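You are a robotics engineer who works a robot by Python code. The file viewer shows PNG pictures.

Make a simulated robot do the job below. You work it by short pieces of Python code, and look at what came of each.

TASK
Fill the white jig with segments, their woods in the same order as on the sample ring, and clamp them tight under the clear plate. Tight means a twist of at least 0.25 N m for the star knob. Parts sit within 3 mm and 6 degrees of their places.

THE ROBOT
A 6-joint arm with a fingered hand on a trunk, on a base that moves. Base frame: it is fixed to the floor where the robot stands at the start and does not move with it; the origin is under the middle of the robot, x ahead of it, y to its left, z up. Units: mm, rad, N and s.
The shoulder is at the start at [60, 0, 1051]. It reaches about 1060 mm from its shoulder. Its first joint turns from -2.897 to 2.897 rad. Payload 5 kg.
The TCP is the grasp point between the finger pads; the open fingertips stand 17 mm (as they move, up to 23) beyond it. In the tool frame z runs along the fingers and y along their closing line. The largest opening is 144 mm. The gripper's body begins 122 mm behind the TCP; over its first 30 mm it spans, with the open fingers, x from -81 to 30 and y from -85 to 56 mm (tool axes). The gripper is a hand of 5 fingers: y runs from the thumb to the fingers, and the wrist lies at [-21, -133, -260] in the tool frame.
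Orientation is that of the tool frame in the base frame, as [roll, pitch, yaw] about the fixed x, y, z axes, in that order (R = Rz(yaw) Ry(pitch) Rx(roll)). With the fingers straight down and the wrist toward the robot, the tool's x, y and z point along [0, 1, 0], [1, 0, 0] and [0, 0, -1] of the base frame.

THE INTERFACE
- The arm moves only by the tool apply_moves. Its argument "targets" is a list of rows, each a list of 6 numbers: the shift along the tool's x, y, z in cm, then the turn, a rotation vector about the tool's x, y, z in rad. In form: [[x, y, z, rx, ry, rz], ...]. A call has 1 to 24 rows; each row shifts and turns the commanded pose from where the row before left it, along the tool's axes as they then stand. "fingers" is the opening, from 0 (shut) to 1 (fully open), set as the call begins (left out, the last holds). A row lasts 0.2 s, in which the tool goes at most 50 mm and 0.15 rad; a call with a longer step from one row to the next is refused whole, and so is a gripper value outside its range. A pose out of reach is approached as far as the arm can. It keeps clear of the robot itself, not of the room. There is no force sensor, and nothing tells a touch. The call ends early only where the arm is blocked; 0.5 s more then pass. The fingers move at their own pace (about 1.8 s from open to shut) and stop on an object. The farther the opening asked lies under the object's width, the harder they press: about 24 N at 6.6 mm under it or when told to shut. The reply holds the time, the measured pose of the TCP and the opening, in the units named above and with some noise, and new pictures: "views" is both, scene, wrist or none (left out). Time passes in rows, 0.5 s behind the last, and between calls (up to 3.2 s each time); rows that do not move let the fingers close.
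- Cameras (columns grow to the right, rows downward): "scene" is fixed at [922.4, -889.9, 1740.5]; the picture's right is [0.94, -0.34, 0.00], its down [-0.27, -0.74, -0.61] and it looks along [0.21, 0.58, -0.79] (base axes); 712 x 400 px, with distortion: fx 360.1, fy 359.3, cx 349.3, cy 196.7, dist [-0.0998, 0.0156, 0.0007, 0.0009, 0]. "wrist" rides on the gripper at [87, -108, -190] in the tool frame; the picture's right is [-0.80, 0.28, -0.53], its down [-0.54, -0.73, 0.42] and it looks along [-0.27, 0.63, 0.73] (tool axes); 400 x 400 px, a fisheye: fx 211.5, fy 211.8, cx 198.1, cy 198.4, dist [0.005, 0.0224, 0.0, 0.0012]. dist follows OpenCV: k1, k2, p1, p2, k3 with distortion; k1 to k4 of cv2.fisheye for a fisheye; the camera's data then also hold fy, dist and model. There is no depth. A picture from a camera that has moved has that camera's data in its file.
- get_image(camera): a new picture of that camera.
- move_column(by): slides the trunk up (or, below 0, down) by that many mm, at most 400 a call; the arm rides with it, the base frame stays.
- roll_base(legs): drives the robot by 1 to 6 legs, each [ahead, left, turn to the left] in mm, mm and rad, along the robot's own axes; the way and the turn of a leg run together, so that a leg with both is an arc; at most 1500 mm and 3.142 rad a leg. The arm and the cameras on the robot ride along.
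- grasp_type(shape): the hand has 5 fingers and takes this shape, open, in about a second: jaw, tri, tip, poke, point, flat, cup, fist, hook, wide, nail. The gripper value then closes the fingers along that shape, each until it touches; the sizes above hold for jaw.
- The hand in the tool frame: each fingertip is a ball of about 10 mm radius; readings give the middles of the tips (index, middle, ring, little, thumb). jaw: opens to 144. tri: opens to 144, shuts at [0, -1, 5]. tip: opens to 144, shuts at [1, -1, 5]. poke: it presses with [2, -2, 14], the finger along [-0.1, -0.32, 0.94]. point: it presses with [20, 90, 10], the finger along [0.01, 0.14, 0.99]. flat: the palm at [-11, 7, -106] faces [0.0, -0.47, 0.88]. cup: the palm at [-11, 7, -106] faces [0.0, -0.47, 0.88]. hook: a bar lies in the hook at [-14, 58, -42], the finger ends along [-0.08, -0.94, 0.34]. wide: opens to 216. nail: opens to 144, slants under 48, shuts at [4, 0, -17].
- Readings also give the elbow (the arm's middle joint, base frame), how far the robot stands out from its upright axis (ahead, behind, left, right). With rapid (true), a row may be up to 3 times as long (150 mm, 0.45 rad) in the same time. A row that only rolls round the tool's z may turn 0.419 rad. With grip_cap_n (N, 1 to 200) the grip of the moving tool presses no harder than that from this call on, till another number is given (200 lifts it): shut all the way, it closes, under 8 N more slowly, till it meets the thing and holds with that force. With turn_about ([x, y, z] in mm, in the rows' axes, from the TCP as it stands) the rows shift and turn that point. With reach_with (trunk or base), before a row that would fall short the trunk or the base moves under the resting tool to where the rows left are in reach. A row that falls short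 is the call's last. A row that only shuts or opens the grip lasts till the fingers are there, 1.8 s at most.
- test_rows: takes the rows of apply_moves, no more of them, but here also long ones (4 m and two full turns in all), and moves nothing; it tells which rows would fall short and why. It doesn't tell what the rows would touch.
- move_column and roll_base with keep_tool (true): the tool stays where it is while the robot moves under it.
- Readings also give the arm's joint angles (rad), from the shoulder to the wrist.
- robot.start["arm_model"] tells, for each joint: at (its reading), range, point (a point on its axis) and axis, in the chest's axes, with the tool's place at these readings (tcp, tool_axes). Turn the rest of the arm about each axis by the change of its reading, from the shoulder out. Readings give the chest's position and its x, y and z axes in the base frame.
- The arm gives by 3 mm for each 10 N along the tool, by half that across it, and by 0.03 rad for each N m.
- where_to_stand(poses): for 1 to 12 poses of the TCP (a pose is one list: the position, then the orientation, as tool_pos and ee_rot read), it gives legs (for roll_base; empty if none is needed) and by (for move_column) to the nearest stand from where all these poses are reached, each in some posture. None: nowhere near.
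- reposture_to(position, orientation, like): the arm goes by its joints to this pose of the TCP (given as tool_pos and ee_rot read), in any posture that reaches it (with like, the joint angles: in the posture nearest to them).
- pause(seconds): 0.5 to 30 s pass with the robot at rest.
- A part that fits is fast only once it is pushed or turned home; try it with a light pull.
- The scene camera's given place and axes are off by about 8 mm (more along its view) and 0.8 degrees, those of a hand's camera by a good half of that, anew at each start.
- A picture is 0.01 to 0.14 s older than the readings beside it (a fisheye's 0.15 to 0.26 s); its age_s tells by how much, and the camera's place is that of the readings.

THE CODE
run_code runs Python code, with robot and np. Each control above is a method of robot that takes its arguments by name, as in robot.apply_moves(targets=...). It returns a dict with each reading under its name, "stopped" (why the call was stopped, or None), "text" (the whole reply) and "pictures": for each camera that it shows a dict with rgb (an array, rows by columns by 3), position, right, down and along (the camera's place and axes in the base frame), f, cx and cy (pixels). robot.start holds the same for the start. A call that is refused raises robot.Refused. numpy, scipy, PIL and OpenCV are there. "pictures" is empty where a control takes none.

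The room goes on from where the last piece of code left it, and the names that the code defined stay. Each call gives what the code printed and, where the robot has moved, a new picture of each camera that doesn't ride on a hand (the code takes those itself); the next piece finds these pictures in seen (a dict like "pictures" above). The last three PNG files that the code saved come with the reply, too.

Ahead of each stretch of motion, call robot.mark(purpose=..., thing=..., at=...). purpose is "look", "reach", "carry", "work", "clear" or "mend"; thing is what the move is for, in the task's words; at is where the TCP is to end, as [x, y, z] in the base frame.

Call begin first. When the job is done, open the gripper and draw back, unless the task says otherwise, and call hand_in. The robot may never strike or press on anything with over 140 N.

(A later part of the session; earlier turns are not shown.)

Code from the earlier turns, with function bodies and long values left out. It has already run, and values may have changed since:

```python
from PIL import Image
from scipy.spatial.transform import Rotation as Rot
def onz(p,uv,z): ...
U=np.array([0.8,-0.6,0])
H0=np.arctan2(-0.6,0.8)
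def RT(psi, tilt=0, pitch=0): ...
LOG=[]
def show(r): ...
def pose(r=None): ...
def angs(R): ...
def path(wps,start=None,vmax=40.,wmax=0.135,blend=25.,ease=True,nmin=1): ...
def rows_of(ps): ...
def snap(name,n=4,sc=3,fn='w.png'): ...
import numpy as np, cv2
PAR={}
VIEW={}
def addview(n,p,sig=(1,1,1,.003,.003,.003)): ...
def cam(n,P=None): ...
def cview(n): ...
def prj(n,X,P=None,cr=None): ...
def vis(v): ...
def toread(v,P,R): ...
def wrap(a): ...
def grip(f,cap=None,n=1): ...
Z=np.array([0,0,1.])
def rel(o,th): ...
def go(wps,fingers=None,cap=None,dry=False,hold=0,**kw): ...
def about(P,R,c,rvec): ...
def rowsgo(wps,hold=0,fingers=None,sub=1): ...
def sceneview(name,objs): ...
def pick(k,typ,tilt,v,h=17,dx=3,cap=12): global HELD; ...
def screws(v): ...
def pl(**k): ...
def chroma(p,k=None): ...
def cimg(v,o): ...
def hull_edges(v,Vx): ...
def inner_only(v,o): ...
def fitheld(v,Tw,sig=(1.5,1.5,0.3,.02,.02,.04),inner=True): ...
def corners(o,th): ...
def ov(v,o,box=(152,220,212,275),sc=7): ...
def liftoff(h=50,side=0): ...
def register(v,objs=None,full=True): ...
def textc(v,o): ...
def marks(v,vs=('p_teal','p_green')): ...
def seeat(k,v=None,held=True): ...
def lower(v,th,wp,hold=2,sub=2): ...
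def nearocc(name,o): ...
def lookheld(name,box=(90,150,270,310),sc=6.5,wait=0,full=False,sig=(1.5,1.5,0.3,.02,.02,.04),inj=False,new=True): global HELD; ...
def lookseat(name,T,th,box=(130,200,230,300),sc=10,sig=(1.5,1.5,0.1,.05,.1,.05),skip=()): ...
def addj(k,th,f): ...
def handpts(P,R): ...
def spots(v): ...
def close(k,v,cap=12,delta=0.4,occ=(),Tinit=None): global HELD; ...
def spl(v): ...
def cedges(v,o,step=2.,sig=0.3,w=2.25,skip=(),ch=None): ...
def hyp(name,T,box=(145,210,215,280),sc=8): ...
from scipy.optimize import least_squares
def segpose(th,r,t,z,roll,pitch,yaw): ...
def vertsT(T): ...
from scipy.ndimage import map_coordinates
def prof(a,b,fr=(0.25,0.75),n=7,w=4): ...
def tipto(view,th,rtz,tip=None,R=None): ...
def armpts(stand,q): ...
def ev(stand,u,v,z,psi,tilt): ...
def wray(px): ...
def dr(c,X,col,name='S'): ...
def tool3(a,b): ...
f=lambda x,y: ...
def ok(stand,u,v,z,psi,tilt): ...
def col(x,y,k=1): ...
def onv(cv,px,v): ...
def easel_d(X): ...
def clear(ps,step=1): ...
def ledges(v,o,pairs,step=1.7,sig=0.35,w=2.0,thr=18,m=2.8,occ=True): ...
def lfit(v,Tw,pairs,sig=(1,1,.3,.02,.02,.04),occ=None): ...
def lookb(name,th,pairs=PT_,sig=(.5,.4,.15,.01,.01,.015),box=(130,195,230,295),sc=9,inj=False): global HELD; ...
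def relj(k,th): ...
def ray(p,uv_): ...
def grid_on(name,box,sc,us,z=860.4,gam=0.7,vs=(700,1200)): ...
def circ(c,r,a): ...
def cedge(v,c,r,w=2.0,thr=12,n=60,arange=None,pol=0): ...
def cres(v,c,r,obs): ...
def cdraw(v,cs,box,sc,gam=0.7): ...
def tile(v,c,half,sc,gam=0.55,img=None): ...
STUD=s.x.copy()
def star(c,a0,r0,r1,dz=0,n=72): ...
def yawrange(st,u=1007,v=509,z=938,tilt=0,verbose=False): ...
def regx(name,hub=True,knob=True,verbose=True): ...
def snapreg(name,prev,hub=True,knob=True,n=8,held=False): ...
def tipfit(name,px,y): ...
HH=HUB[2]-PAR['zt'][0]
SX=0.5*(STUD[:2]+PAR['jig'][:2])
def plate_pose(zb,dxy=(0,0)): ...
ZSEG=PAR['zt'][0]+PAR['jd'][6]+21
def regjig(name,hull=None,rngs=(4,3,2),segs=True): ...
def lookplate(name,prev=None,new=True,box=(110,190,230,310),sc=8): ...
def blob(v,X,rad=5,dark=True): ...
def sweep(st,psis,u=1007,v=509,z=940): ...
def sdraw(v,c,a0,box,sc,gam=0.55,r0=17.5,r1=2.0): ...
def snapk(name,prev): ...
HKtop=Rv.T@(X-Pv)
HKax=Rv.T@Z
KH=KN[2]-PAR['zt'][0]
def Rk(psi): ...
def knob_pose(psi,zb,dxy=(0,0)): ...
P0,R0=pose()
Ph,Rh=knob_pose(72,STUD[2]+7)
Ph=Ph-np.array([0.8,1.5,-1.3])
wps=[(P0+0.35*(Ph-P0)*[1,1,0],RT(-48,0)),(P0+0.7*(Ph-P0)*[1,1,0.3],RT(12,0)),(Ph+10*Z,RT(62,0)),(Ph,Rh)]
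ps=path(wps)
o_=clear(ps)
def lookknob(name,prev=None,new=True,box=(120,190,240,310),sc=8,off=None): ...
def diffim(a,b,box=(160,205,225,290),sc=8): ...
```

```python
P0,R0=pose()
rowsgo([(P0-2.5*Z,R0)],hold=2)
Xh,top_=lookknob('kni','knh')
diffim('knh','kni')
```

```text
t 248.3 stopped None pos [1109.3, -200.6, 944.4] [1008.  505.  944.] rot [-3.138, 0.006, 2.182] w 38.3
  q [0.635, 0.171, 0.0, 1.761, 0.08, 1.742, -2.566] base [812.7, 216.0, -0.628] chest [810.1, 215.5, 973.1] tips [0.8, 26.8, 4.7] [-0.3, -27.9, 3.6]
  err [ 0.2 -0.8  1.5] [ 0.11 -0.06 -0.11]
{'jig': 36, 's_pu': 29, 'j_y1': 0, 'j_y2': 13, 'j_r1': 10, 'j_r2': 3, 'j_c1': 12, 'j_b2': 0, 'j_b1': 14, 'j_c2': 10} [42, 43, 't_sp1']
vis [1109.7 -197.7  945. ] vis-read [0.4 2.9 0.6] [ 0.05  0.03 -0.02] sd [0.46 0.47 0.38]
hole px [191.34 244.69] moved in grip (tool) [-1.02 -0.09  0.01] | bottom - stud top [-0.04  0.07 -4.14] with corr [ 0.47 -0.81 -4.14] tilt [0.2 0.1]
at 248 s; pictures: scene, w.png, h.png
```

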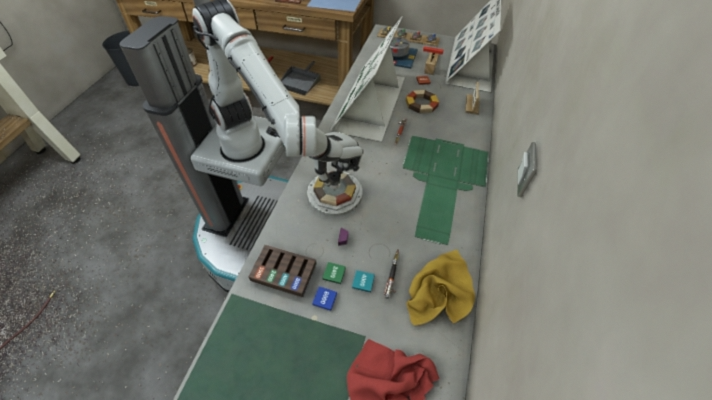

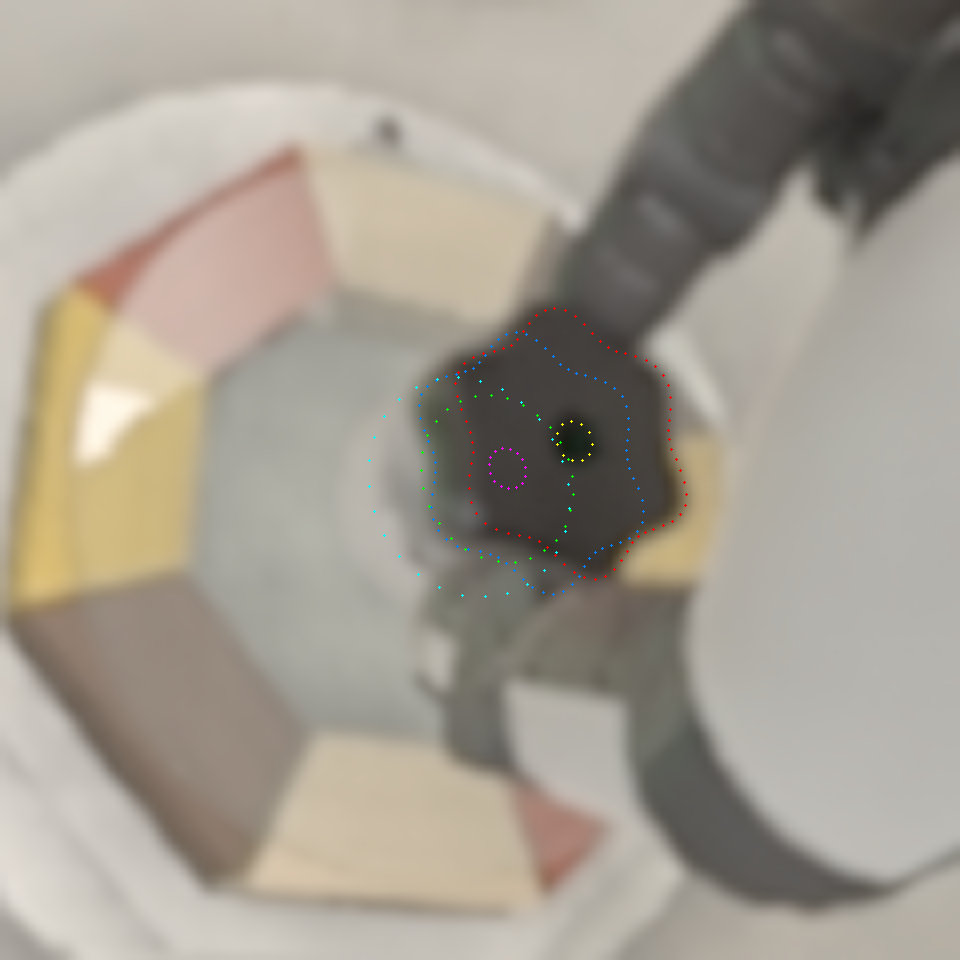

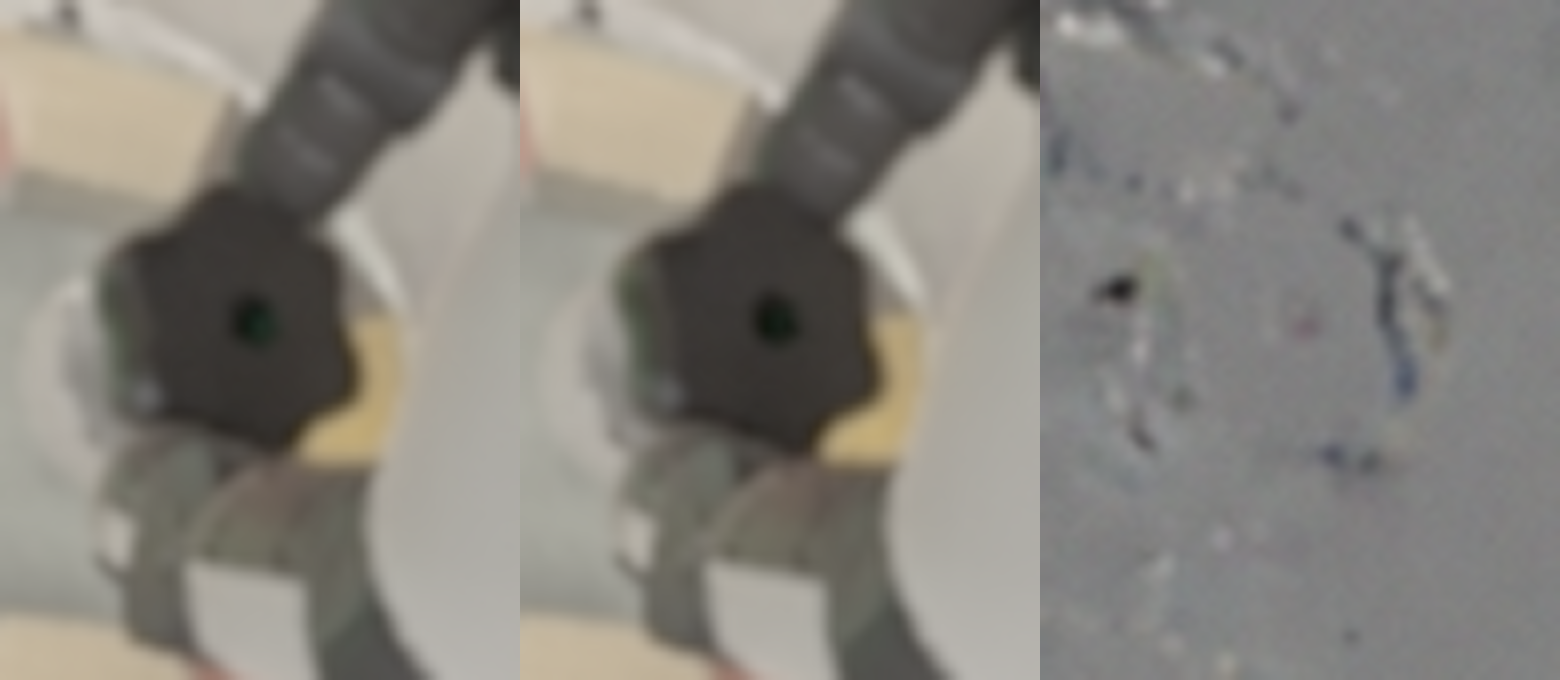

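```python
def turn(deg,dz=0.,dxy=(0,0),step=0.145,hold=2,fingers=None,cap=None,ease=True,ctr=None):
    P0,R0=pose();c=P0+R0@(HKtop if ctr is None else ctr);n=int(np.ceil(abs(np.radians(deg))/step+(0.9 if ease else 0)));w_=np.ones(n)
    if ease and n>=3: w_[0]=w_[-1]=0.55
    ps=[(P0,R0)]
    for s_ in np.cumsum(w_)/w_.sum():
        Q=Rot.from_rotvec([0,0,-np.radians(deg)*s_]).as_matrix();ps.append((c+Q@(P0-c)+s_*np.r_[dxy,dz],Q@R0))
    rows=rows_of(ps);tr=rows if len(rows)<=24 else rows_of(ps[::2]+([ps[-1]] if len(ps)%2==0 else []))
    t=robot.test_rows(targets=tr);assert 'would fall short' not in t,t['text']
    rows=rows+[[0.]*6]*hold
    for i in range(0,len(rows),24):
        a=dict(targets=rows[i:i+24])
        if fingers is not None: a['fingers']=float(fingers)
        if cap is not None: a['grip_cap_n']=cap
        r=robot.apply_moves(**a);bad=r['stopped'] or any('out of reach' in k for k in r)
        if bad: print(r['text']);break
    show(r);P,R=pose();print('  err',(P-ps[-1][0]).round(1),np.degrees(Rot.from_matrix(R@ps[-1][1].T).as_rotvec()).round(2),'angs',[float(a) for a in angs(R)]);assert not bad
    return r
robot.mark(purpose='work',thing='star knob',at=[float(a) for a in pose()[0]])
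turn(120)
Xh,top_=lookknob('knj',off=[1.8,1.5,-0.5])
diffim('kni','knj')
```

```text
t 252.0 stopped None pos [1108.1, -198.5, 945.3] [1006.  506.  945.] rot [3.142, 0.005, 0.09] w 38.6
  q [0.23, -0.291, 0.0, 2.248, -0.789, 0.841, 0.749] base [812.7, 216.1, -0.628] chest [810.9, 217.0, 972.4] tips [0.8, 26.8, 4.7] [0.6, -27.8, 3.1]
  err [-1.7  1.   0.9] [-0.18 -0.07  0.14] angs [-47.97, 0.29, 0.02]
{'jig': 44, 's_pu': 3, 'j_y1': 7, 'j_y2': 8, 'j_r1': 4, 'j_r2': 8, 'j_c1': 15, 'j_b2': 4, 'j_b1': 0, 'j_c2': 0} [40, 41, 42]
vis [1111.9 -197.1  943.6] vis-read [ 3.8  1.4 -1.7] [-0.14 -0.    0.09] sd [0.5  0.46 0.45]
hole px [191.45 244.46] moved in grip (tool) [-1.05  0.22  0.01] | bottom - stud top [ 1.7  -0.35 -5.54] with corr [ 0.67 -0.66 -5.54] tilt [-0.  0.]
at 252 s; pictures: scene, w.png, h.png
```

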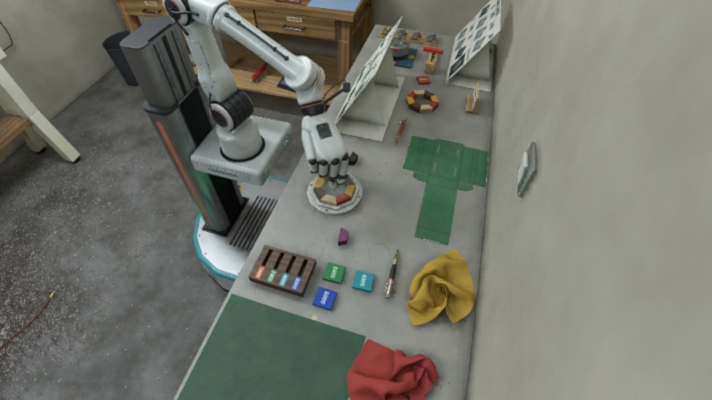

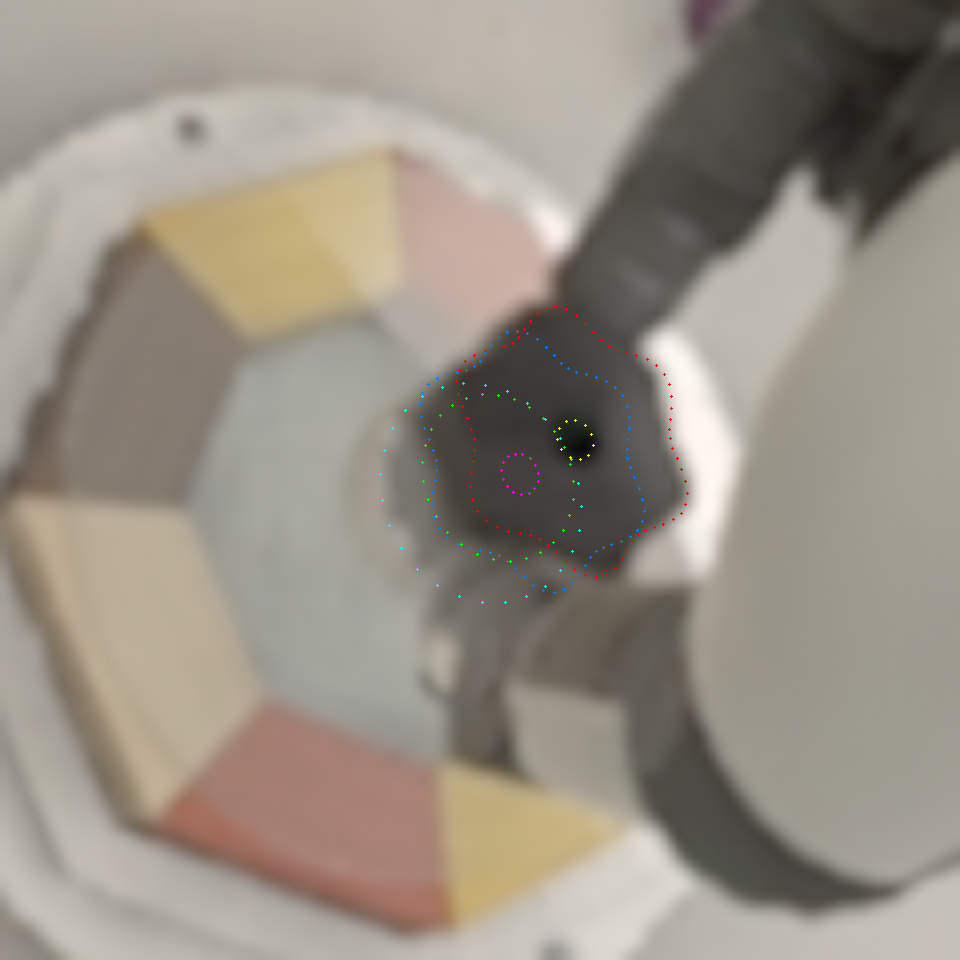

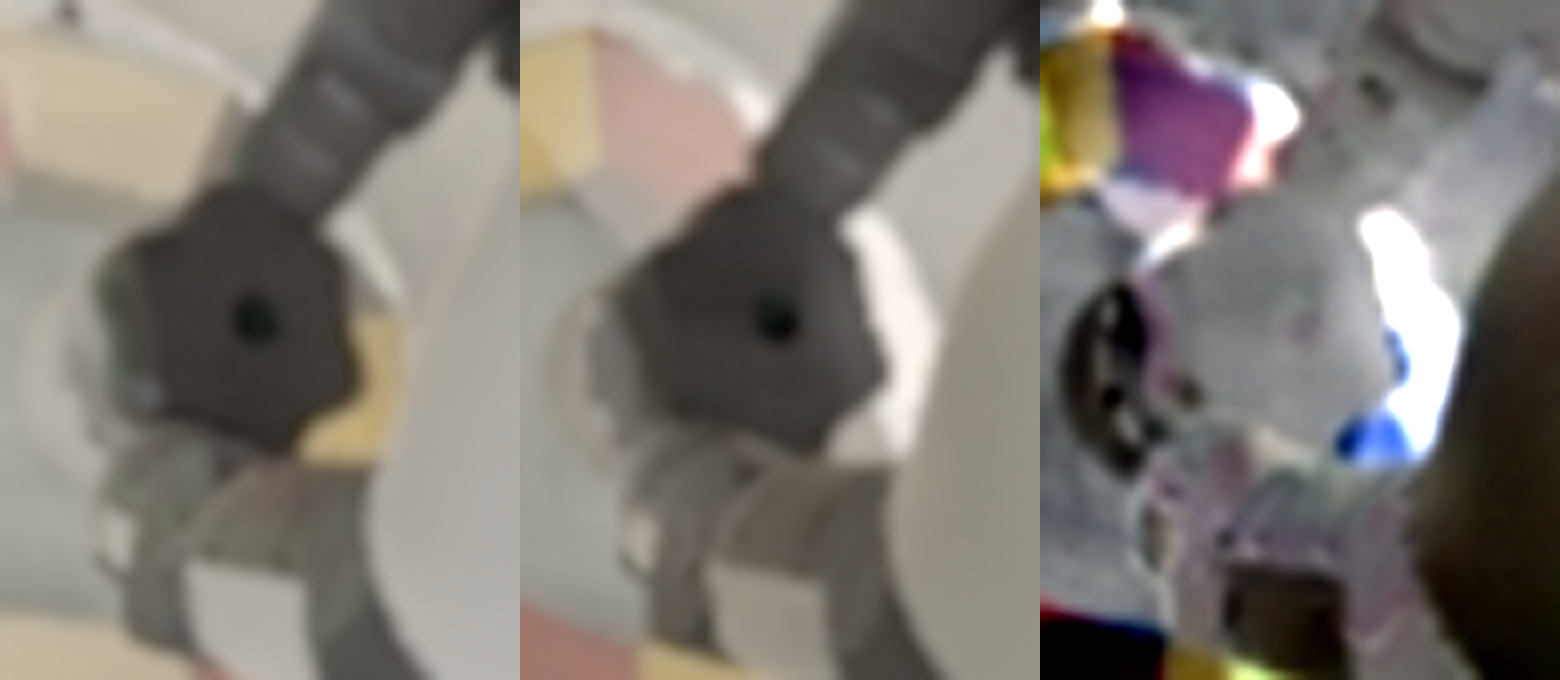

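```python
turn(180,dz=-0.6,dxy=(-0.4,0.2))
Xh,top_=lookknob('knk',off=[1.8,1.2,-1.0])
diffim('knj','knk')
```

```text
t 257.2 stopped None pos [1108.9, -199.9, 942.9] [1007.  505.  943.] rot [-3.141, 0.001, -3.046] w 37.2
  q [0.442, 0.419, 0.0, 1.431, -0.661, 2.412, 2.637] base [812.7, 216.0, -0.628] chest [811.3, 216.2, 973.0] tips [1.4, 27.4, 5.4] [0.7, -26.7, 4.1]
  err [ 1.1 -0.2 -1.8] [-0.03  0.23  0.32] angs [132.35, 0.06, 0.03]
{'jig': 41, 's_pu': 41, 'j_y1': 6, 'j_y2': 7, 'j_r1': 9, 'j_r2': 4, 'j_c1': 0, 'j_b2': 0, 'j_b1': 3, 'j_c2': 16} [40, 42, 43, 't_sp1']
vis [1110.7 -199.1  942.3] vis-read [ 1.8  0.8 -0.6] [ 0.04  0.17 -0.25] sd [0.46 0.45 0.29]
hole px [191.28 243.35] moved in grip (tool) [-0.42  1.31 -0.  ] | bottom - stud top [ 0.24 -0.92 -6.84] with corr [ 0.54  0.43 -6.84] tilt [0.4 0.1]
at 257 s; pictures: scene, w.png, h.png
```

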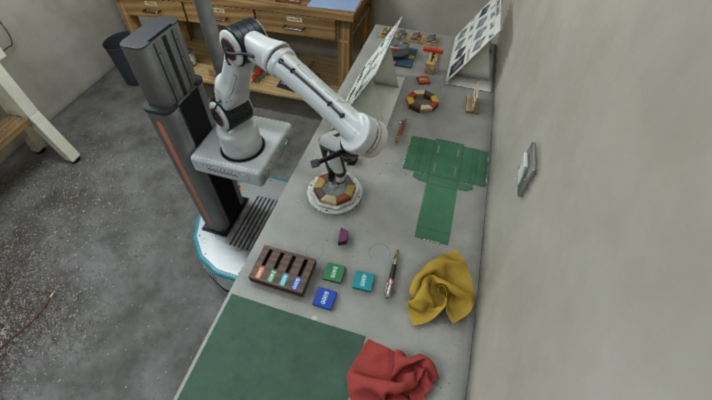

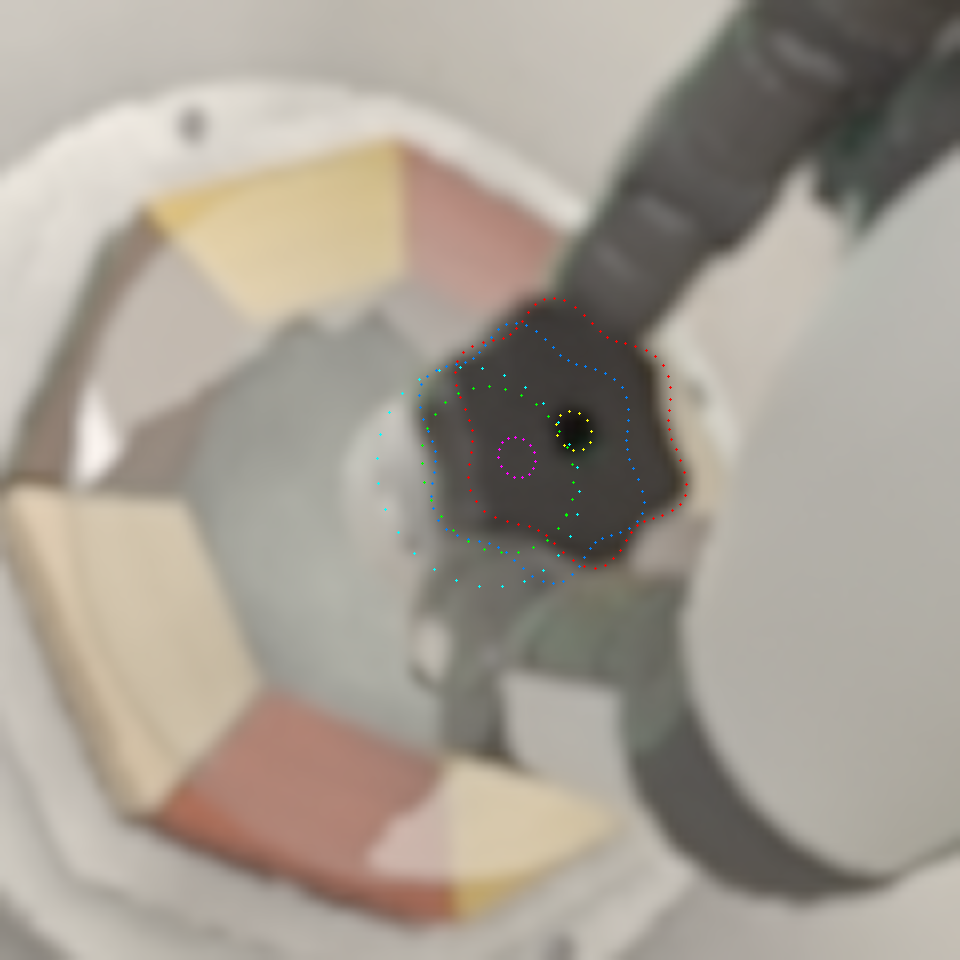

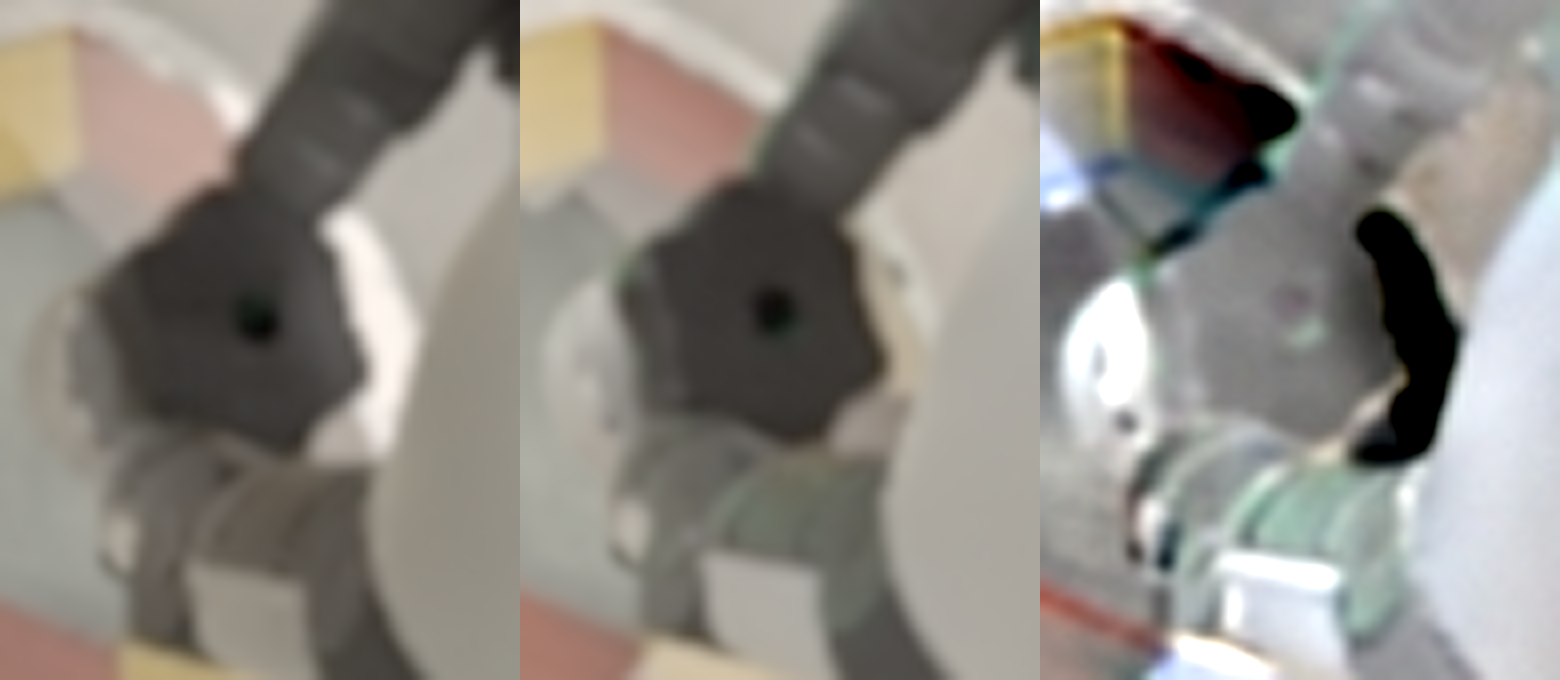

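```python
def knobz(name):
    Pv,Rv=vis(name);q=blob(name,np.r_[SX,(Pv+Rv@HKtop)[2]],4.5)
    s=least_squares(lambda z:prj(name,np.r_[SX,z][None])[0]-q,[943.]);print(name,'gap to hub',(s.x[0]-KH-ZSEG-HH).round(2),'res px',s.fun.round(2));return s.x[0]
for v in['knh','kni','knj','knk']: knobz(v)
grip(0.42,n=2)
P0,R0=pose()
# pure roll rows for the empty return
rows=[[0,0,0,0,0,-a] for a in np.radians(300)*np.r_[0.5,np.ones(16),0.5]/17]
t=robot.test_rows(targets=rows);print(t.get('would fall short','ok'))
p=snap('knl',n=8,fn=None);p['held']=True;addview('knl',p,(1.8,1.8,1.2,.002,.002,.002));PAR['v_knl'][:]=PAR['v_knk']
Xh,top_=lookknob('knl',new=False);knobz('knl');print(angs(vis('knl')[1]),(vis('knl')[0][:2]-SX).round(1))
```

```text
knh gap to hub 7.5 res px [-0.21 -0.42]
kni gap to hub 7.77 res px [-0.3 -0.6]
knj gap to hub 5.75 res px [0.37 0.75]
knk gap to hub 5.3 res px [-0.14 -0.28]
t 259.0 stopped None pos [1109.6, -200.7, 942.4] [1008.  505.  942.] rot [-3.141, 0.001, -3.049] w 61.4
  q [0.443, 0.419, 0.0, 1.435, -0.658, 2.407, 2.641] base [812.7, 216.0, -0.628] chest [811.4, 216.0, 973.0] tips [-0.2, 39.5, 5.4] [1.4, -41.2, 3.7]
ok
{'jig': 35, 's_pu': 42, 'j_y1': 1, 'j_y2': 7, 'j_r1': 9, 'j_r2': 3, 'j_c1': 2, 'j_b2': 0, 'j_b1': 2, 'j_c2': 16} [40, 42, 43, 't_sp1']
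vis [1110.3 -200.   941.1] vis-read [ 0.7  0.7 -1.3] [ 0.1   0.04 -0.09] sd [0.46 0.45 0.3 ]
hole px [192.5  242.44] moved in grip (tool) [-1.42  3.05  0.  ] | bottom - stud top [-0.1  -1.83 -8.07] with corr [ 1.04  1.34 -8.07] tilt [0.3 0. ]
knl gap to hub 5.44 res px [-0.1 -0.2]
(np.float64(132.09), np.float64(0.03), np.float64(-0.07)) [ 0.1 -2.5]
at 259 s; pictures: scene, w.png
```

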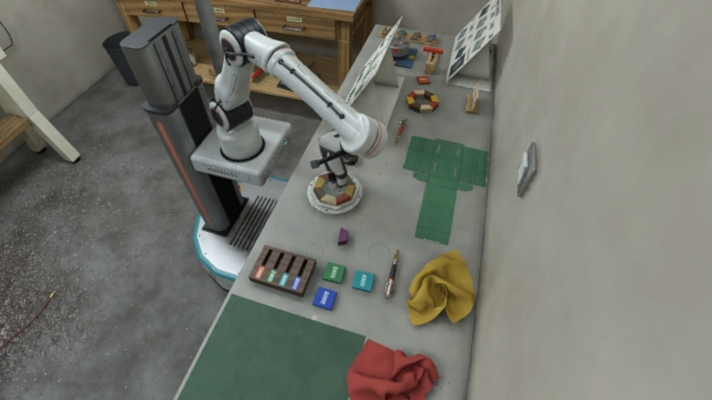

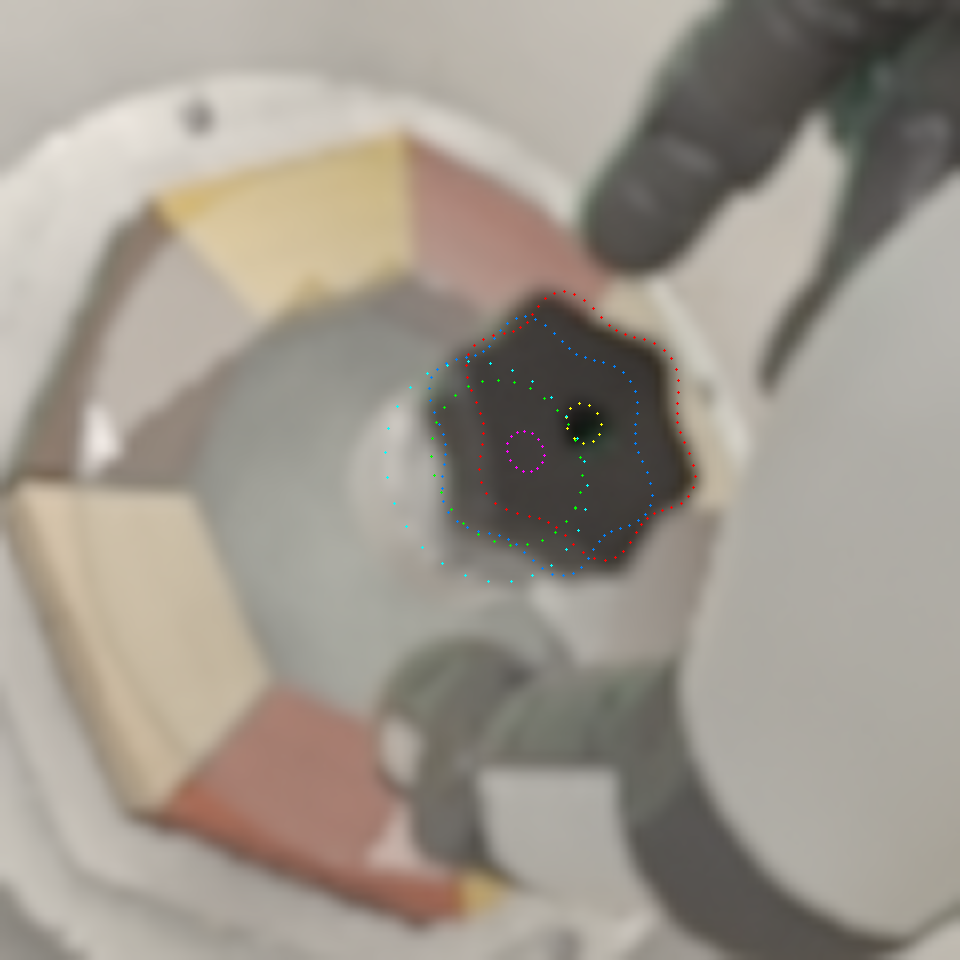

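```python
def back(deg,n=22,hold=2,fingers=None):
    w_=np.r_[0.5,np.ones(n-2),0.5];rows=[[0,0,0,0,0,-float(a)] for a in np.radians(deg)*w_/w_.sum()]
    t=robot.test_rows(targets=rows);assert 'would fall short' not in t,t['text']
    a=dict(targets=rows+[[0.]*6]*hold)
    if fingers is not None: a['fingers']=fingers
    r=robot.apply_moves(**a);show(r);print(angs(pose()[1]));assert not r['stopped'],r['text']
robot.mark(purpose='reach',thing='star knob',at=[float(a) for a in pose()[0]])
back(300)
Xh,top_=lookknob('knm','kni');knobz('knm');Pv,Rv=vis('knm');print((Pv[:2]-SX).round(1))
```

```text
t 264.4 stopped None pos [1109.6, -199.8, 941.0] [1008.  506.  941.] rot [3.131, 0.004, 2.189] w 61.4
  q [0.641, 0.183, 0.0, 1.759, 0.084, 1.751, -2.581] base [812.7, 216.0, -0.628] chest [811.1, 216.1, 973.0] tips [0.2, 41.3, 4.9] [1.4, -41.2, 3.7]
(np.float64(72.29), np.float64(0.23), np.float64(-0.61))
{'jig': 41, 's_pu': 29, 'j_y1': 0, 'j_y2': 11, 'j_r1': 7, 'j_r2': 0, 'j_c1': 12, 'j_b2': 2, 'j_b1': 12, 'j_c2': 1} [42, 43, 't_sp1']
vis [1110.1 -198.9  942. ] vis-read [0.5 0.9 1. ] [0.04 0.05 0.16] sd [0.44 0.48 0.37]
hole px [191.32 242.97] moved in grip (tool) [-0.33  1.75  0.02] | bottom - stud top [ 0.64 -0.85 -7.15] with corr [ 2.25 -0.1  -7.15] tilt [-0.3 -0.4]
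knm gap to hub 6.87 res px [-0.09 -0.16]
[-0.1 -1.4]
at 264 s; pictures: scene, w.png
```

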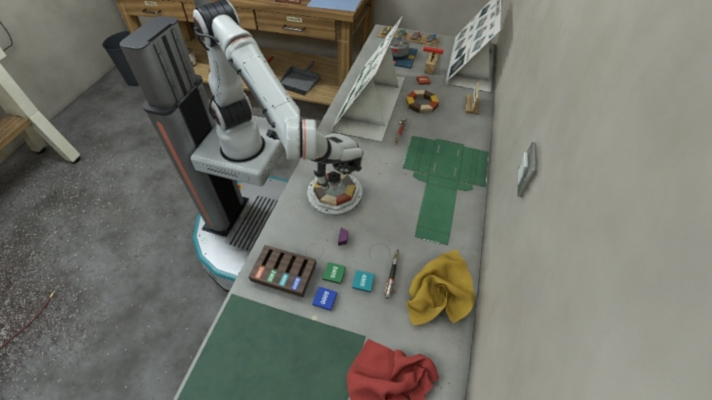

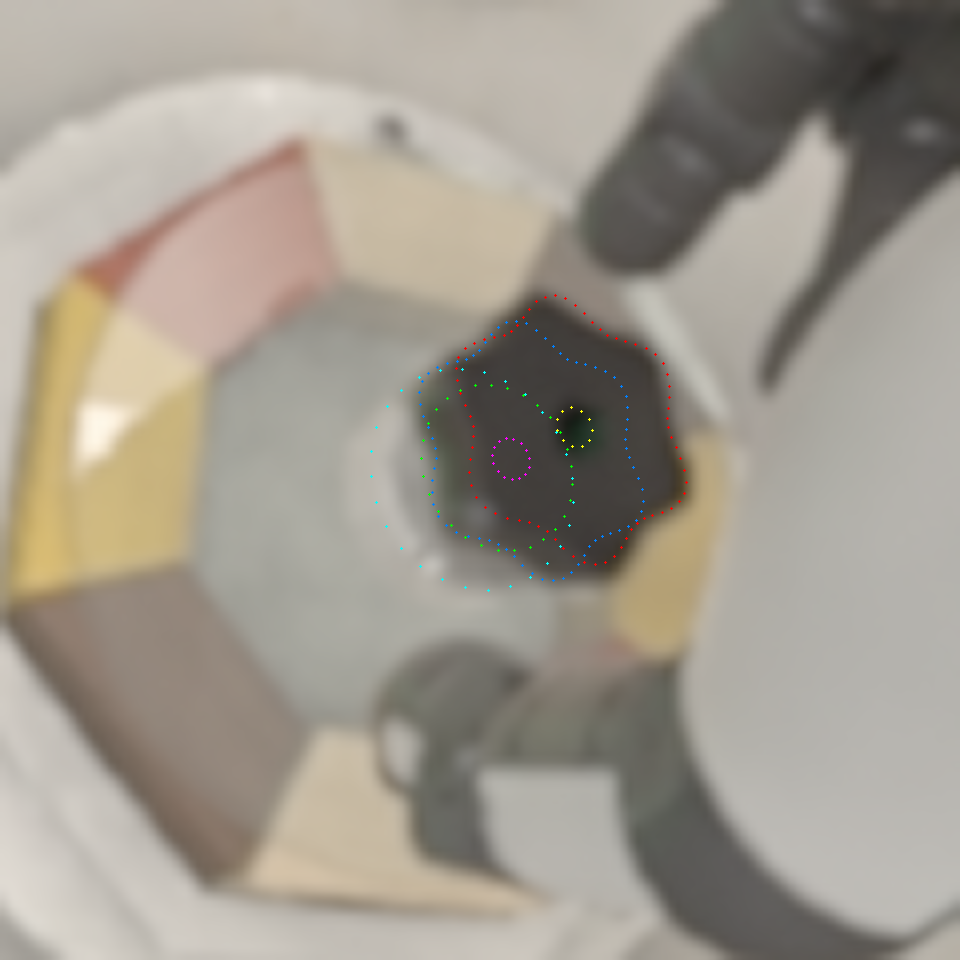

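```python
def roll_rows(deg,n=21): 
    w_=np.r_[0.5,np.ones(n-2),0.5];return [[0,0,0,0,0,float(a)] for a in np.radians(deg)*w_/w_.sum()]
ZR=[[0.]*6]
def stroke(deg=300,cap=14,n=21):
    robot.mark(purpose='work',thing='star knob',at=[float(a) for a in pose()[0]])
    rows=ZR+roll_rows(deg,n)+ZR*2;t=robot.test_rows(targets=rows);assert 'would fall short' not in t,t['text']
    r=robot.apply_moves(targets=rows,fingers=0,grip_cap_n=cap);show(r);assert not r['stopped'],r['text']
def rewind(deg=300,dz=-0.83,n=20):
    robot.mark(purpose='reach',thing='star knob',at=[float(a) for a in pose()[0]])
    rows=ZR+roll_rows(-deg,n)+[[0,0,-dz/10,0,0,0]]+ZR*2;t=robot.test_rows(targets=rows);assert 'would fall short' not in t,t['text']
    r=robot.apply_moves(targets=rows,fingers=0.40);show(r);assert not r['stopped'],r['text']
def knobang(name,z):
    # lobe phase from the silhouette of the top face (far side), by darkness sampled on a ring
    C=spl(name);best=[]
    a=np.linspace(0,2*np.pi,120,endpoint=False);c=onz(cview(name),blob(name,np.r_[SX,z],4.5),z)[0];d=(cam(name)[0]-c)[:2];d/=np.linalg.norm(d)
    u=prj(name,circ(c,17.3,a));g=np.mean([map_coordinates(Ck,[u[:,1],u[:,0]],order=3,prefilter=False) for Ck in C],0)
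    Rv=vis(name)[1];at=np.arctan2(np.c_[np.cos(a),np.sin(a)]@Rv[:2,1],np.c_[np.cos(a),np.sin(a)]@Rv[:2,0])
    m=(np.c_[np.cos(a),np.sin(a)]@d<0.15)&(np.abs(wrap(np.degrees(at)-90))>22)
    g=np.log(g[m]);A=np.c_[np.ones(m.sum()),np.cos(a[m]),np.sin(a[m]),np.cos(6*a[m]),np.sin(6*a[m])];k=np.linalg.lstsq(A,g,rcond=None)[0]
    ph=np.degrees(np.arctan2(-k[4],-k[3])/6-H0);psi=float(angs(Rv)[0])
    return round((ph+30)%60-30,1),round(((ph-(psi+90))+30)%60-30,1),round(float(np.hypot(k[3],k[4])),2)
print([(v,knobang(v,943.8)) for v in['kni','knj','knk','knl','knm']])
ZT=ZSEG+HH+KH
Pt,Rt=np.r_[SX,ZT+6.1-0.1],RT(72,0)
rowsgo([toread('knm',Pt,Rt)],fingers=0.33)
stroke()
Xh,top_=lookknob('kn2a','knk');z_=knobz('kn2a');print(knobang('kn2a',z_),(vis('kn2a')[0][:2]-SX).round(1))
```

```text
[('kni', (np.float64(-19.9), np.float64(-1.8), 0.53)), ('knj', (np.float64(-15.2), np.float64(2.7), 0.57)), ('knk', (np.float64(-15.1), np.float64(2.8), 0.68)), ('knl', (np.float64(-14.9), np.float64(3.0), 0.61)), ('knm', (np.float64(-13.6), np.float64(3.9), 0.53))]
t 265.0 stopped None pos [1110.2, -198.6, 944.2] [1007.  507.  944.] rot [-3.137, -0.002, 2.18] w 52.5
  q [0.632, 0.175, 0.0, 1.759, 0.079, 1.744, -2.555] base [812.7, 216.0, -0.628] chest [811.1, 216.1, 973.0] tips [-0.2, 36.1, 6.1] [0.0, -35.9, 3.4]
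  err [ 0.5 -0.2  1.4] [-0.01  0.33 -0.07]
t 271.2 stopped None pos [1109.7, -199.1, 943.8] [1007.  507.  944.] rot [3.141, -0.007, -3.056] w 33.9
  q [0.44, 0.415, 0.0, 1.438, -0.656, 2.405, 2.656] base [812.7, 216.0, -0.628] chest [811.4, 215.9, 973.0] tips [-0.7, 26.2, 6.2] [0.0, -28.3, 4.0]
{'jig': 37, 's_pu': 41, 'j_y1': 6, 'j_y2': 7, 'j_r1': 9, 'j_r2': 4, 'j_c1': 0, 'j_b2': 0, 'j_b1': 2, 'j_c2': 16} [40, 42, 43, 't_sp1']
vis [1110.2 -198.1  941.6] vis-read [ 0.5  1.  -2.2] [ 0.02  0.05 -0.09] sd [0.46 0.46 0.3 ]
hole px [190.99 243.9 ] moved in grip (tool) [-0.31  0.53 -0.  ] | bottom - stud top [-0.31  0.09 -7.53] with corr [-0.05  0.65 -7.53] tilt [0.7 0.1]
kn2a gap to hub 4.53 res px [0.07 0.14]
(np.float64(-13.9), np.float64(4.4), 0.63) [ 0.  -0.6]
at 271 s; pictures: scene, w.png
```

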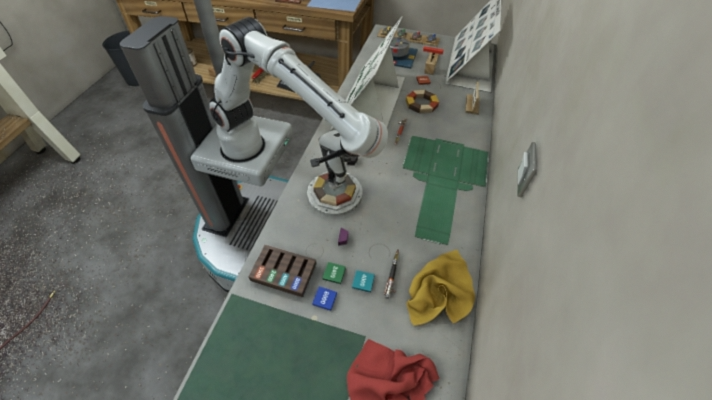

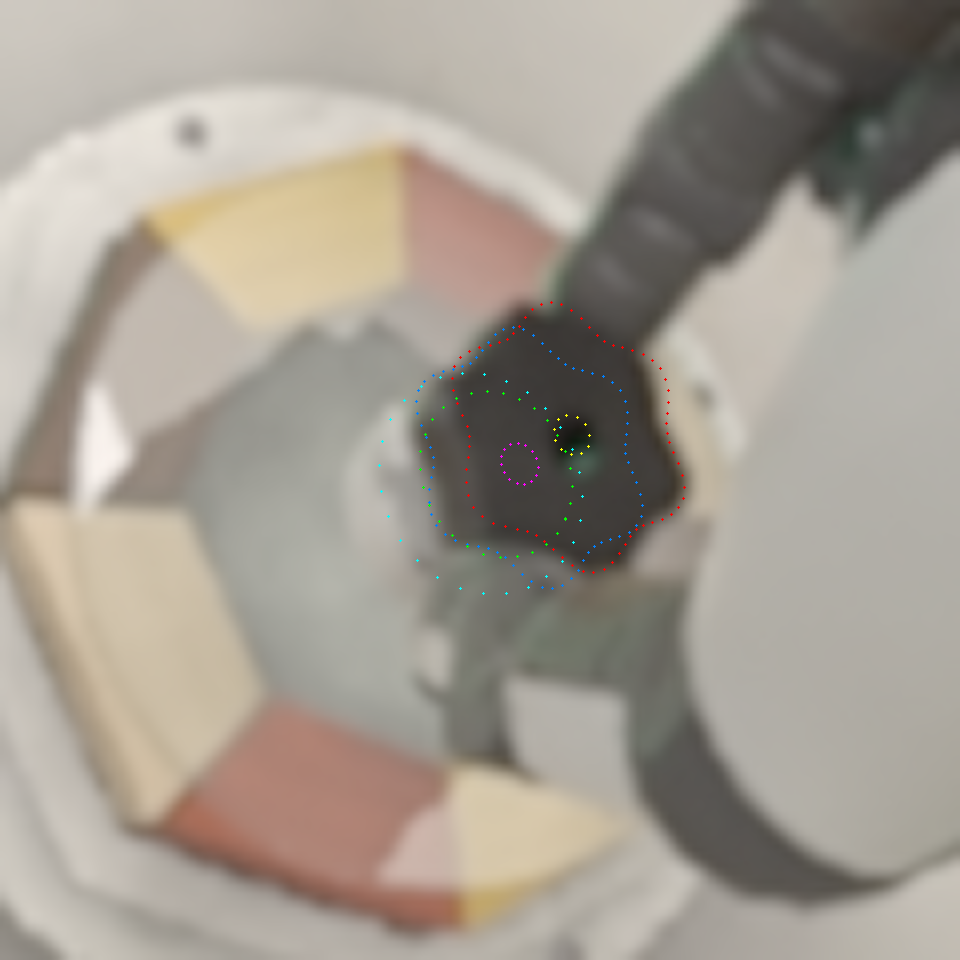

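```python
import io,contextlib
def check(name,prev):
    buf=io.StringIO()
    with contextlib.redirect_stdout(buf): lookknob(name,prev);z_=knobz(name)
    a=knobang(name,z_);Pv,Rv=vis(name)
    print(name,'gap',round(z_-ZT,2),'phase(world,hand)',float(a[0]),float(a[1]),'hand off',(Pv[:2]-SX).round(1),'TCP-top',round(Pv[2]-z_,1),'psi',float(angs(Rv)[0]));return z_-ZT,a[1]
g0,ph0=4.53,4.4;prev='kn2a'
for i in(3,4,5):
    rewind();stroke()
    g,ph=check('kn%da'%i,prev);prev='kn%da'%i
    if abs(ph-ph0)>6 or g0-g<0.4: print('slip or stall');break
    g0,ph0=g,ph
```

```text
t 277.7 stopped None pos [1109.2, -199.5, 943.6] [1007.  506.  944.] rot [-3.137, -0.002, 2.183] w 56.2
  q [0.634, 0.178, 0.0, 1.759, 0.077, 1.745, -2.562] base [812.7, 216.0, -0.628] chest [811.1, 216.2, 973.0] tips [-0.4, 37.2, 5.0] [0.3, -39.6, 4.0]
t 284.1 stopped None pos [1108.9, -199.0, 941.7] [1007.  506.  942.] rot [3.136, -0.011, -3.06] w 31.5
  q [0.44, 0.421, 0.0, 1.435, -0.663, 2.414, 2.653] base [812.7, 216.1, -0.628] chest [811.3, 216.1, 973.0] tips [-0.6, 26.3, 6.2] [0.3, -28.4, 4.0]
kn3a gap 3.45 phase(world,hand) -11.1 7.3 hand off [ 0.  -0.5] TCP-top -0.3 psi 131.61
t 290.6 stopped None pos [1107.6, -199.8, 942.0] [1006.  505.  942.] rot [-3.137, 0.001, 2.181] w 56.8
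  q [0.635, 0.176, 0.0, 1.763, 0.08, 1.74, -2.562] base [812.7, 216.0, -0.628] chest [811.1, 216.2, 973.0] tips [0.3, 39.2, 6.0] [0.1, -40.0, 4.2]
t 297.1 stopped None pos [1109.2, -199.2, 940.4] [1007.  506.  940.] rot [3.139, -0.009, -3.057] w 35.7
  q [0.438, 0.421, 0.0, 1.436, -0.658, 2.405, 2.656] base [812.7, 216.0, -0.628] chest [811.4, 215.8, 973.0] tips [1.5, 27.1, 5.7] [-0.4, -27.6, 3.3]
kn4a gap 2.5 phase(world,hand) -5.7 12.7 hand off [ 0.1 -1.2] TCP-top -0.2 psi 131.65
t 303.6 stopped None pos [1108.9, -198.7, 940.6] [1006.  506.  941.] rot [-3.133, -0.004, 2.182] w 58.7
  q [0.63, 0.178, 0.0, 1.759, 0.073, 1.74, -2.553] base [812.7, 216.0, -0.628] chest [811.1, 216.1, 973.0] tips [0.0, 38.0, 5.1] [-0.7, -40.3, 4.4]
t 310.7 stopped None pos [1108.8, -197.6, 942.0] [1006.  507.  942.] rot [3.141, -0.008, -3.05] w 33.5
  q [0.438, 0.417, 0.0, 1.44, -0.66, 2.403, 2.653] base [812.7, 216.1, -0.628] chest [811.1, 216.1, 973.0] tips [0.2, 25.9, 6.1] [-3.7, -27.8, 4.1]
kn5a gap 1.29 phase(world,hand) 8.8 26.8 hand off [-0.5 -0.2] TCP-top 0.8 psi 132.03
slip or stall
at 311 s; pictures: scene, w.png
```

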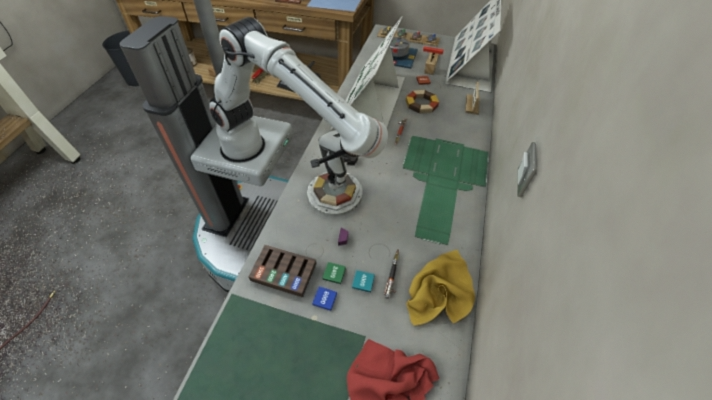

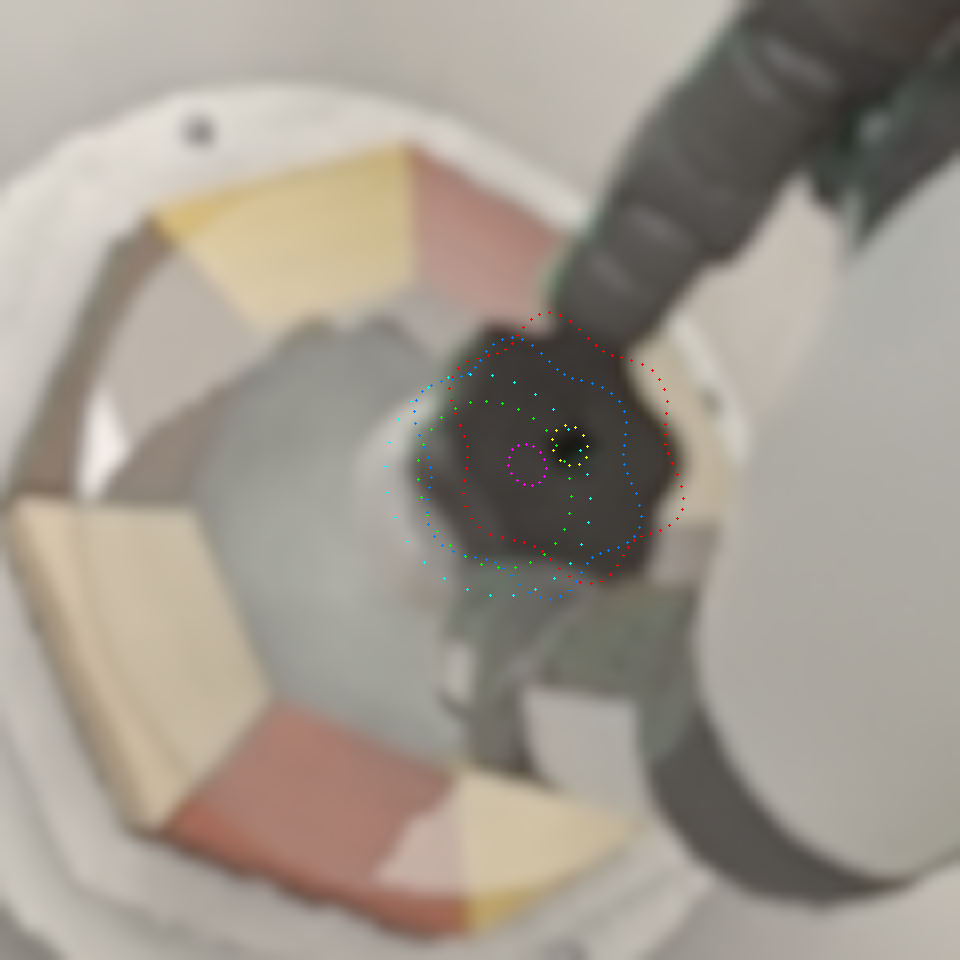

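```python
HM=np.zeros((400,400),np.uint8);cv2.circle(HM,(198,198),185,255,-1)
cv2.fillPoly(HM,[np.array([[160,215],[185,205],[245,130],[275,130],[400,205],[400,390],[320,345],[290,280],[230,315],[160,305]])],0)
def relpose(a,b):
    ga,gb=[cv2.cvtColor(np.clip(VIEW[v]['rgb'],0,255).astype(np.uint8),cv2.COLOR_RGB2GRAY) for v in(a,b)]
    def nz(g):
        g=g.astype(np.float32);m=cv2.GaussianBlur(g,(0,0),6);return np.clip(128+160*np.log((g+8)/(m+8)),0,255).astype(np.uint8)
    ga,gb=nz(ga),nz(gb);pa=cv2.goodFeaturesToTrack(ga,300,0.02,6,mask=HM);pb,st,er=cv2.calcOpticalFlowPyrLK(ga,gb,pa,None,winSize=(13,13),maxLevel=2)
    pa,pb=pa[st[:,0]==1,0],pb[st[:,0]==1,0];ca=cview(a);d=ray(ca,pa);c0=np.array(ca['position']);k=d[:,2]<-0.2;pa,pb,d=pa[k],pb[k],d[k]
    X=c0+d*((866-c0[2])/d[:,2])[:,None];near=np.linalg.norm(X[:,:2]-SX,axis=1)<75;on=(X@U>860)&(X@U<1450)&~near;X,pb=X[on],pb[on]
    Pv,Rv=vis(a)
    def f(x):
        Q=Rot.from_rotvec(x[3:]).as_matrix();Xa=(X-Pv-x[:3])@Q+Pv
        return (prj(a,Xa)-pb).ravel()
    s=least_squares(f,np.zeros(6),loss='cauchy',f_scale=0.15,x_scale=[1,1,1,.005,.005,.005]);sd=np.sqrt(np.diag(np.linalg.inv(s.jac.T@s.jac)))*0.15
    print(a,'->',b,'n',len(X),'dP',s.x[:3].round(2),'drot deg',np.degrees(s.x[3:]).round(3),'sd yaw',np.degrees(sd[5]).round(3),'=> N m',round(s.x[5]/0.03,2));return s.x
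for a,b in[('knk','knl'),('kn2a','kn3a'),('kn3a','kn4a'),('kn4a','kn5a'),('kn3a','kn5a')]: relpose(a,b)
print(LOG[-1]["joints allow a turn about the tool's z of"])
diffim('kn4a','kn5a')
```

```text
knk -> knl n 13 dP [-0.35 -0.89 -1.54] drot deg [ 0.007 -0.173 -0.003] sd yaw 0.032 => N m -0.0
kn2a -> kn3a n 22 dP [-0.43  0.19 -0.89] drot deg [ 0.18  -0.091 -0.066] sd yaw 0.035 => N m -0.04
kn3a -> kn4a n 21 dP [ 0.51 -1.02 -0.81] drot deg [-0.005  0.219  0.057] sd yaw 0.025 => N m 0.03
kn4a -> kn5a n 23 dP [-1.01  1.3  -0.29] drot deg [-0.278 -0.347  0.413] sd yaw 0.03 => N m 0.24
kn3a -> kn5a n 21 dP [-0.45  0.24 -1.08] drot deg [-0.21  -0.119  0.455] sd yaw 0.023 => N m 0.26
[0.349, -3.491]
at 311 s; pictures: h.png
```

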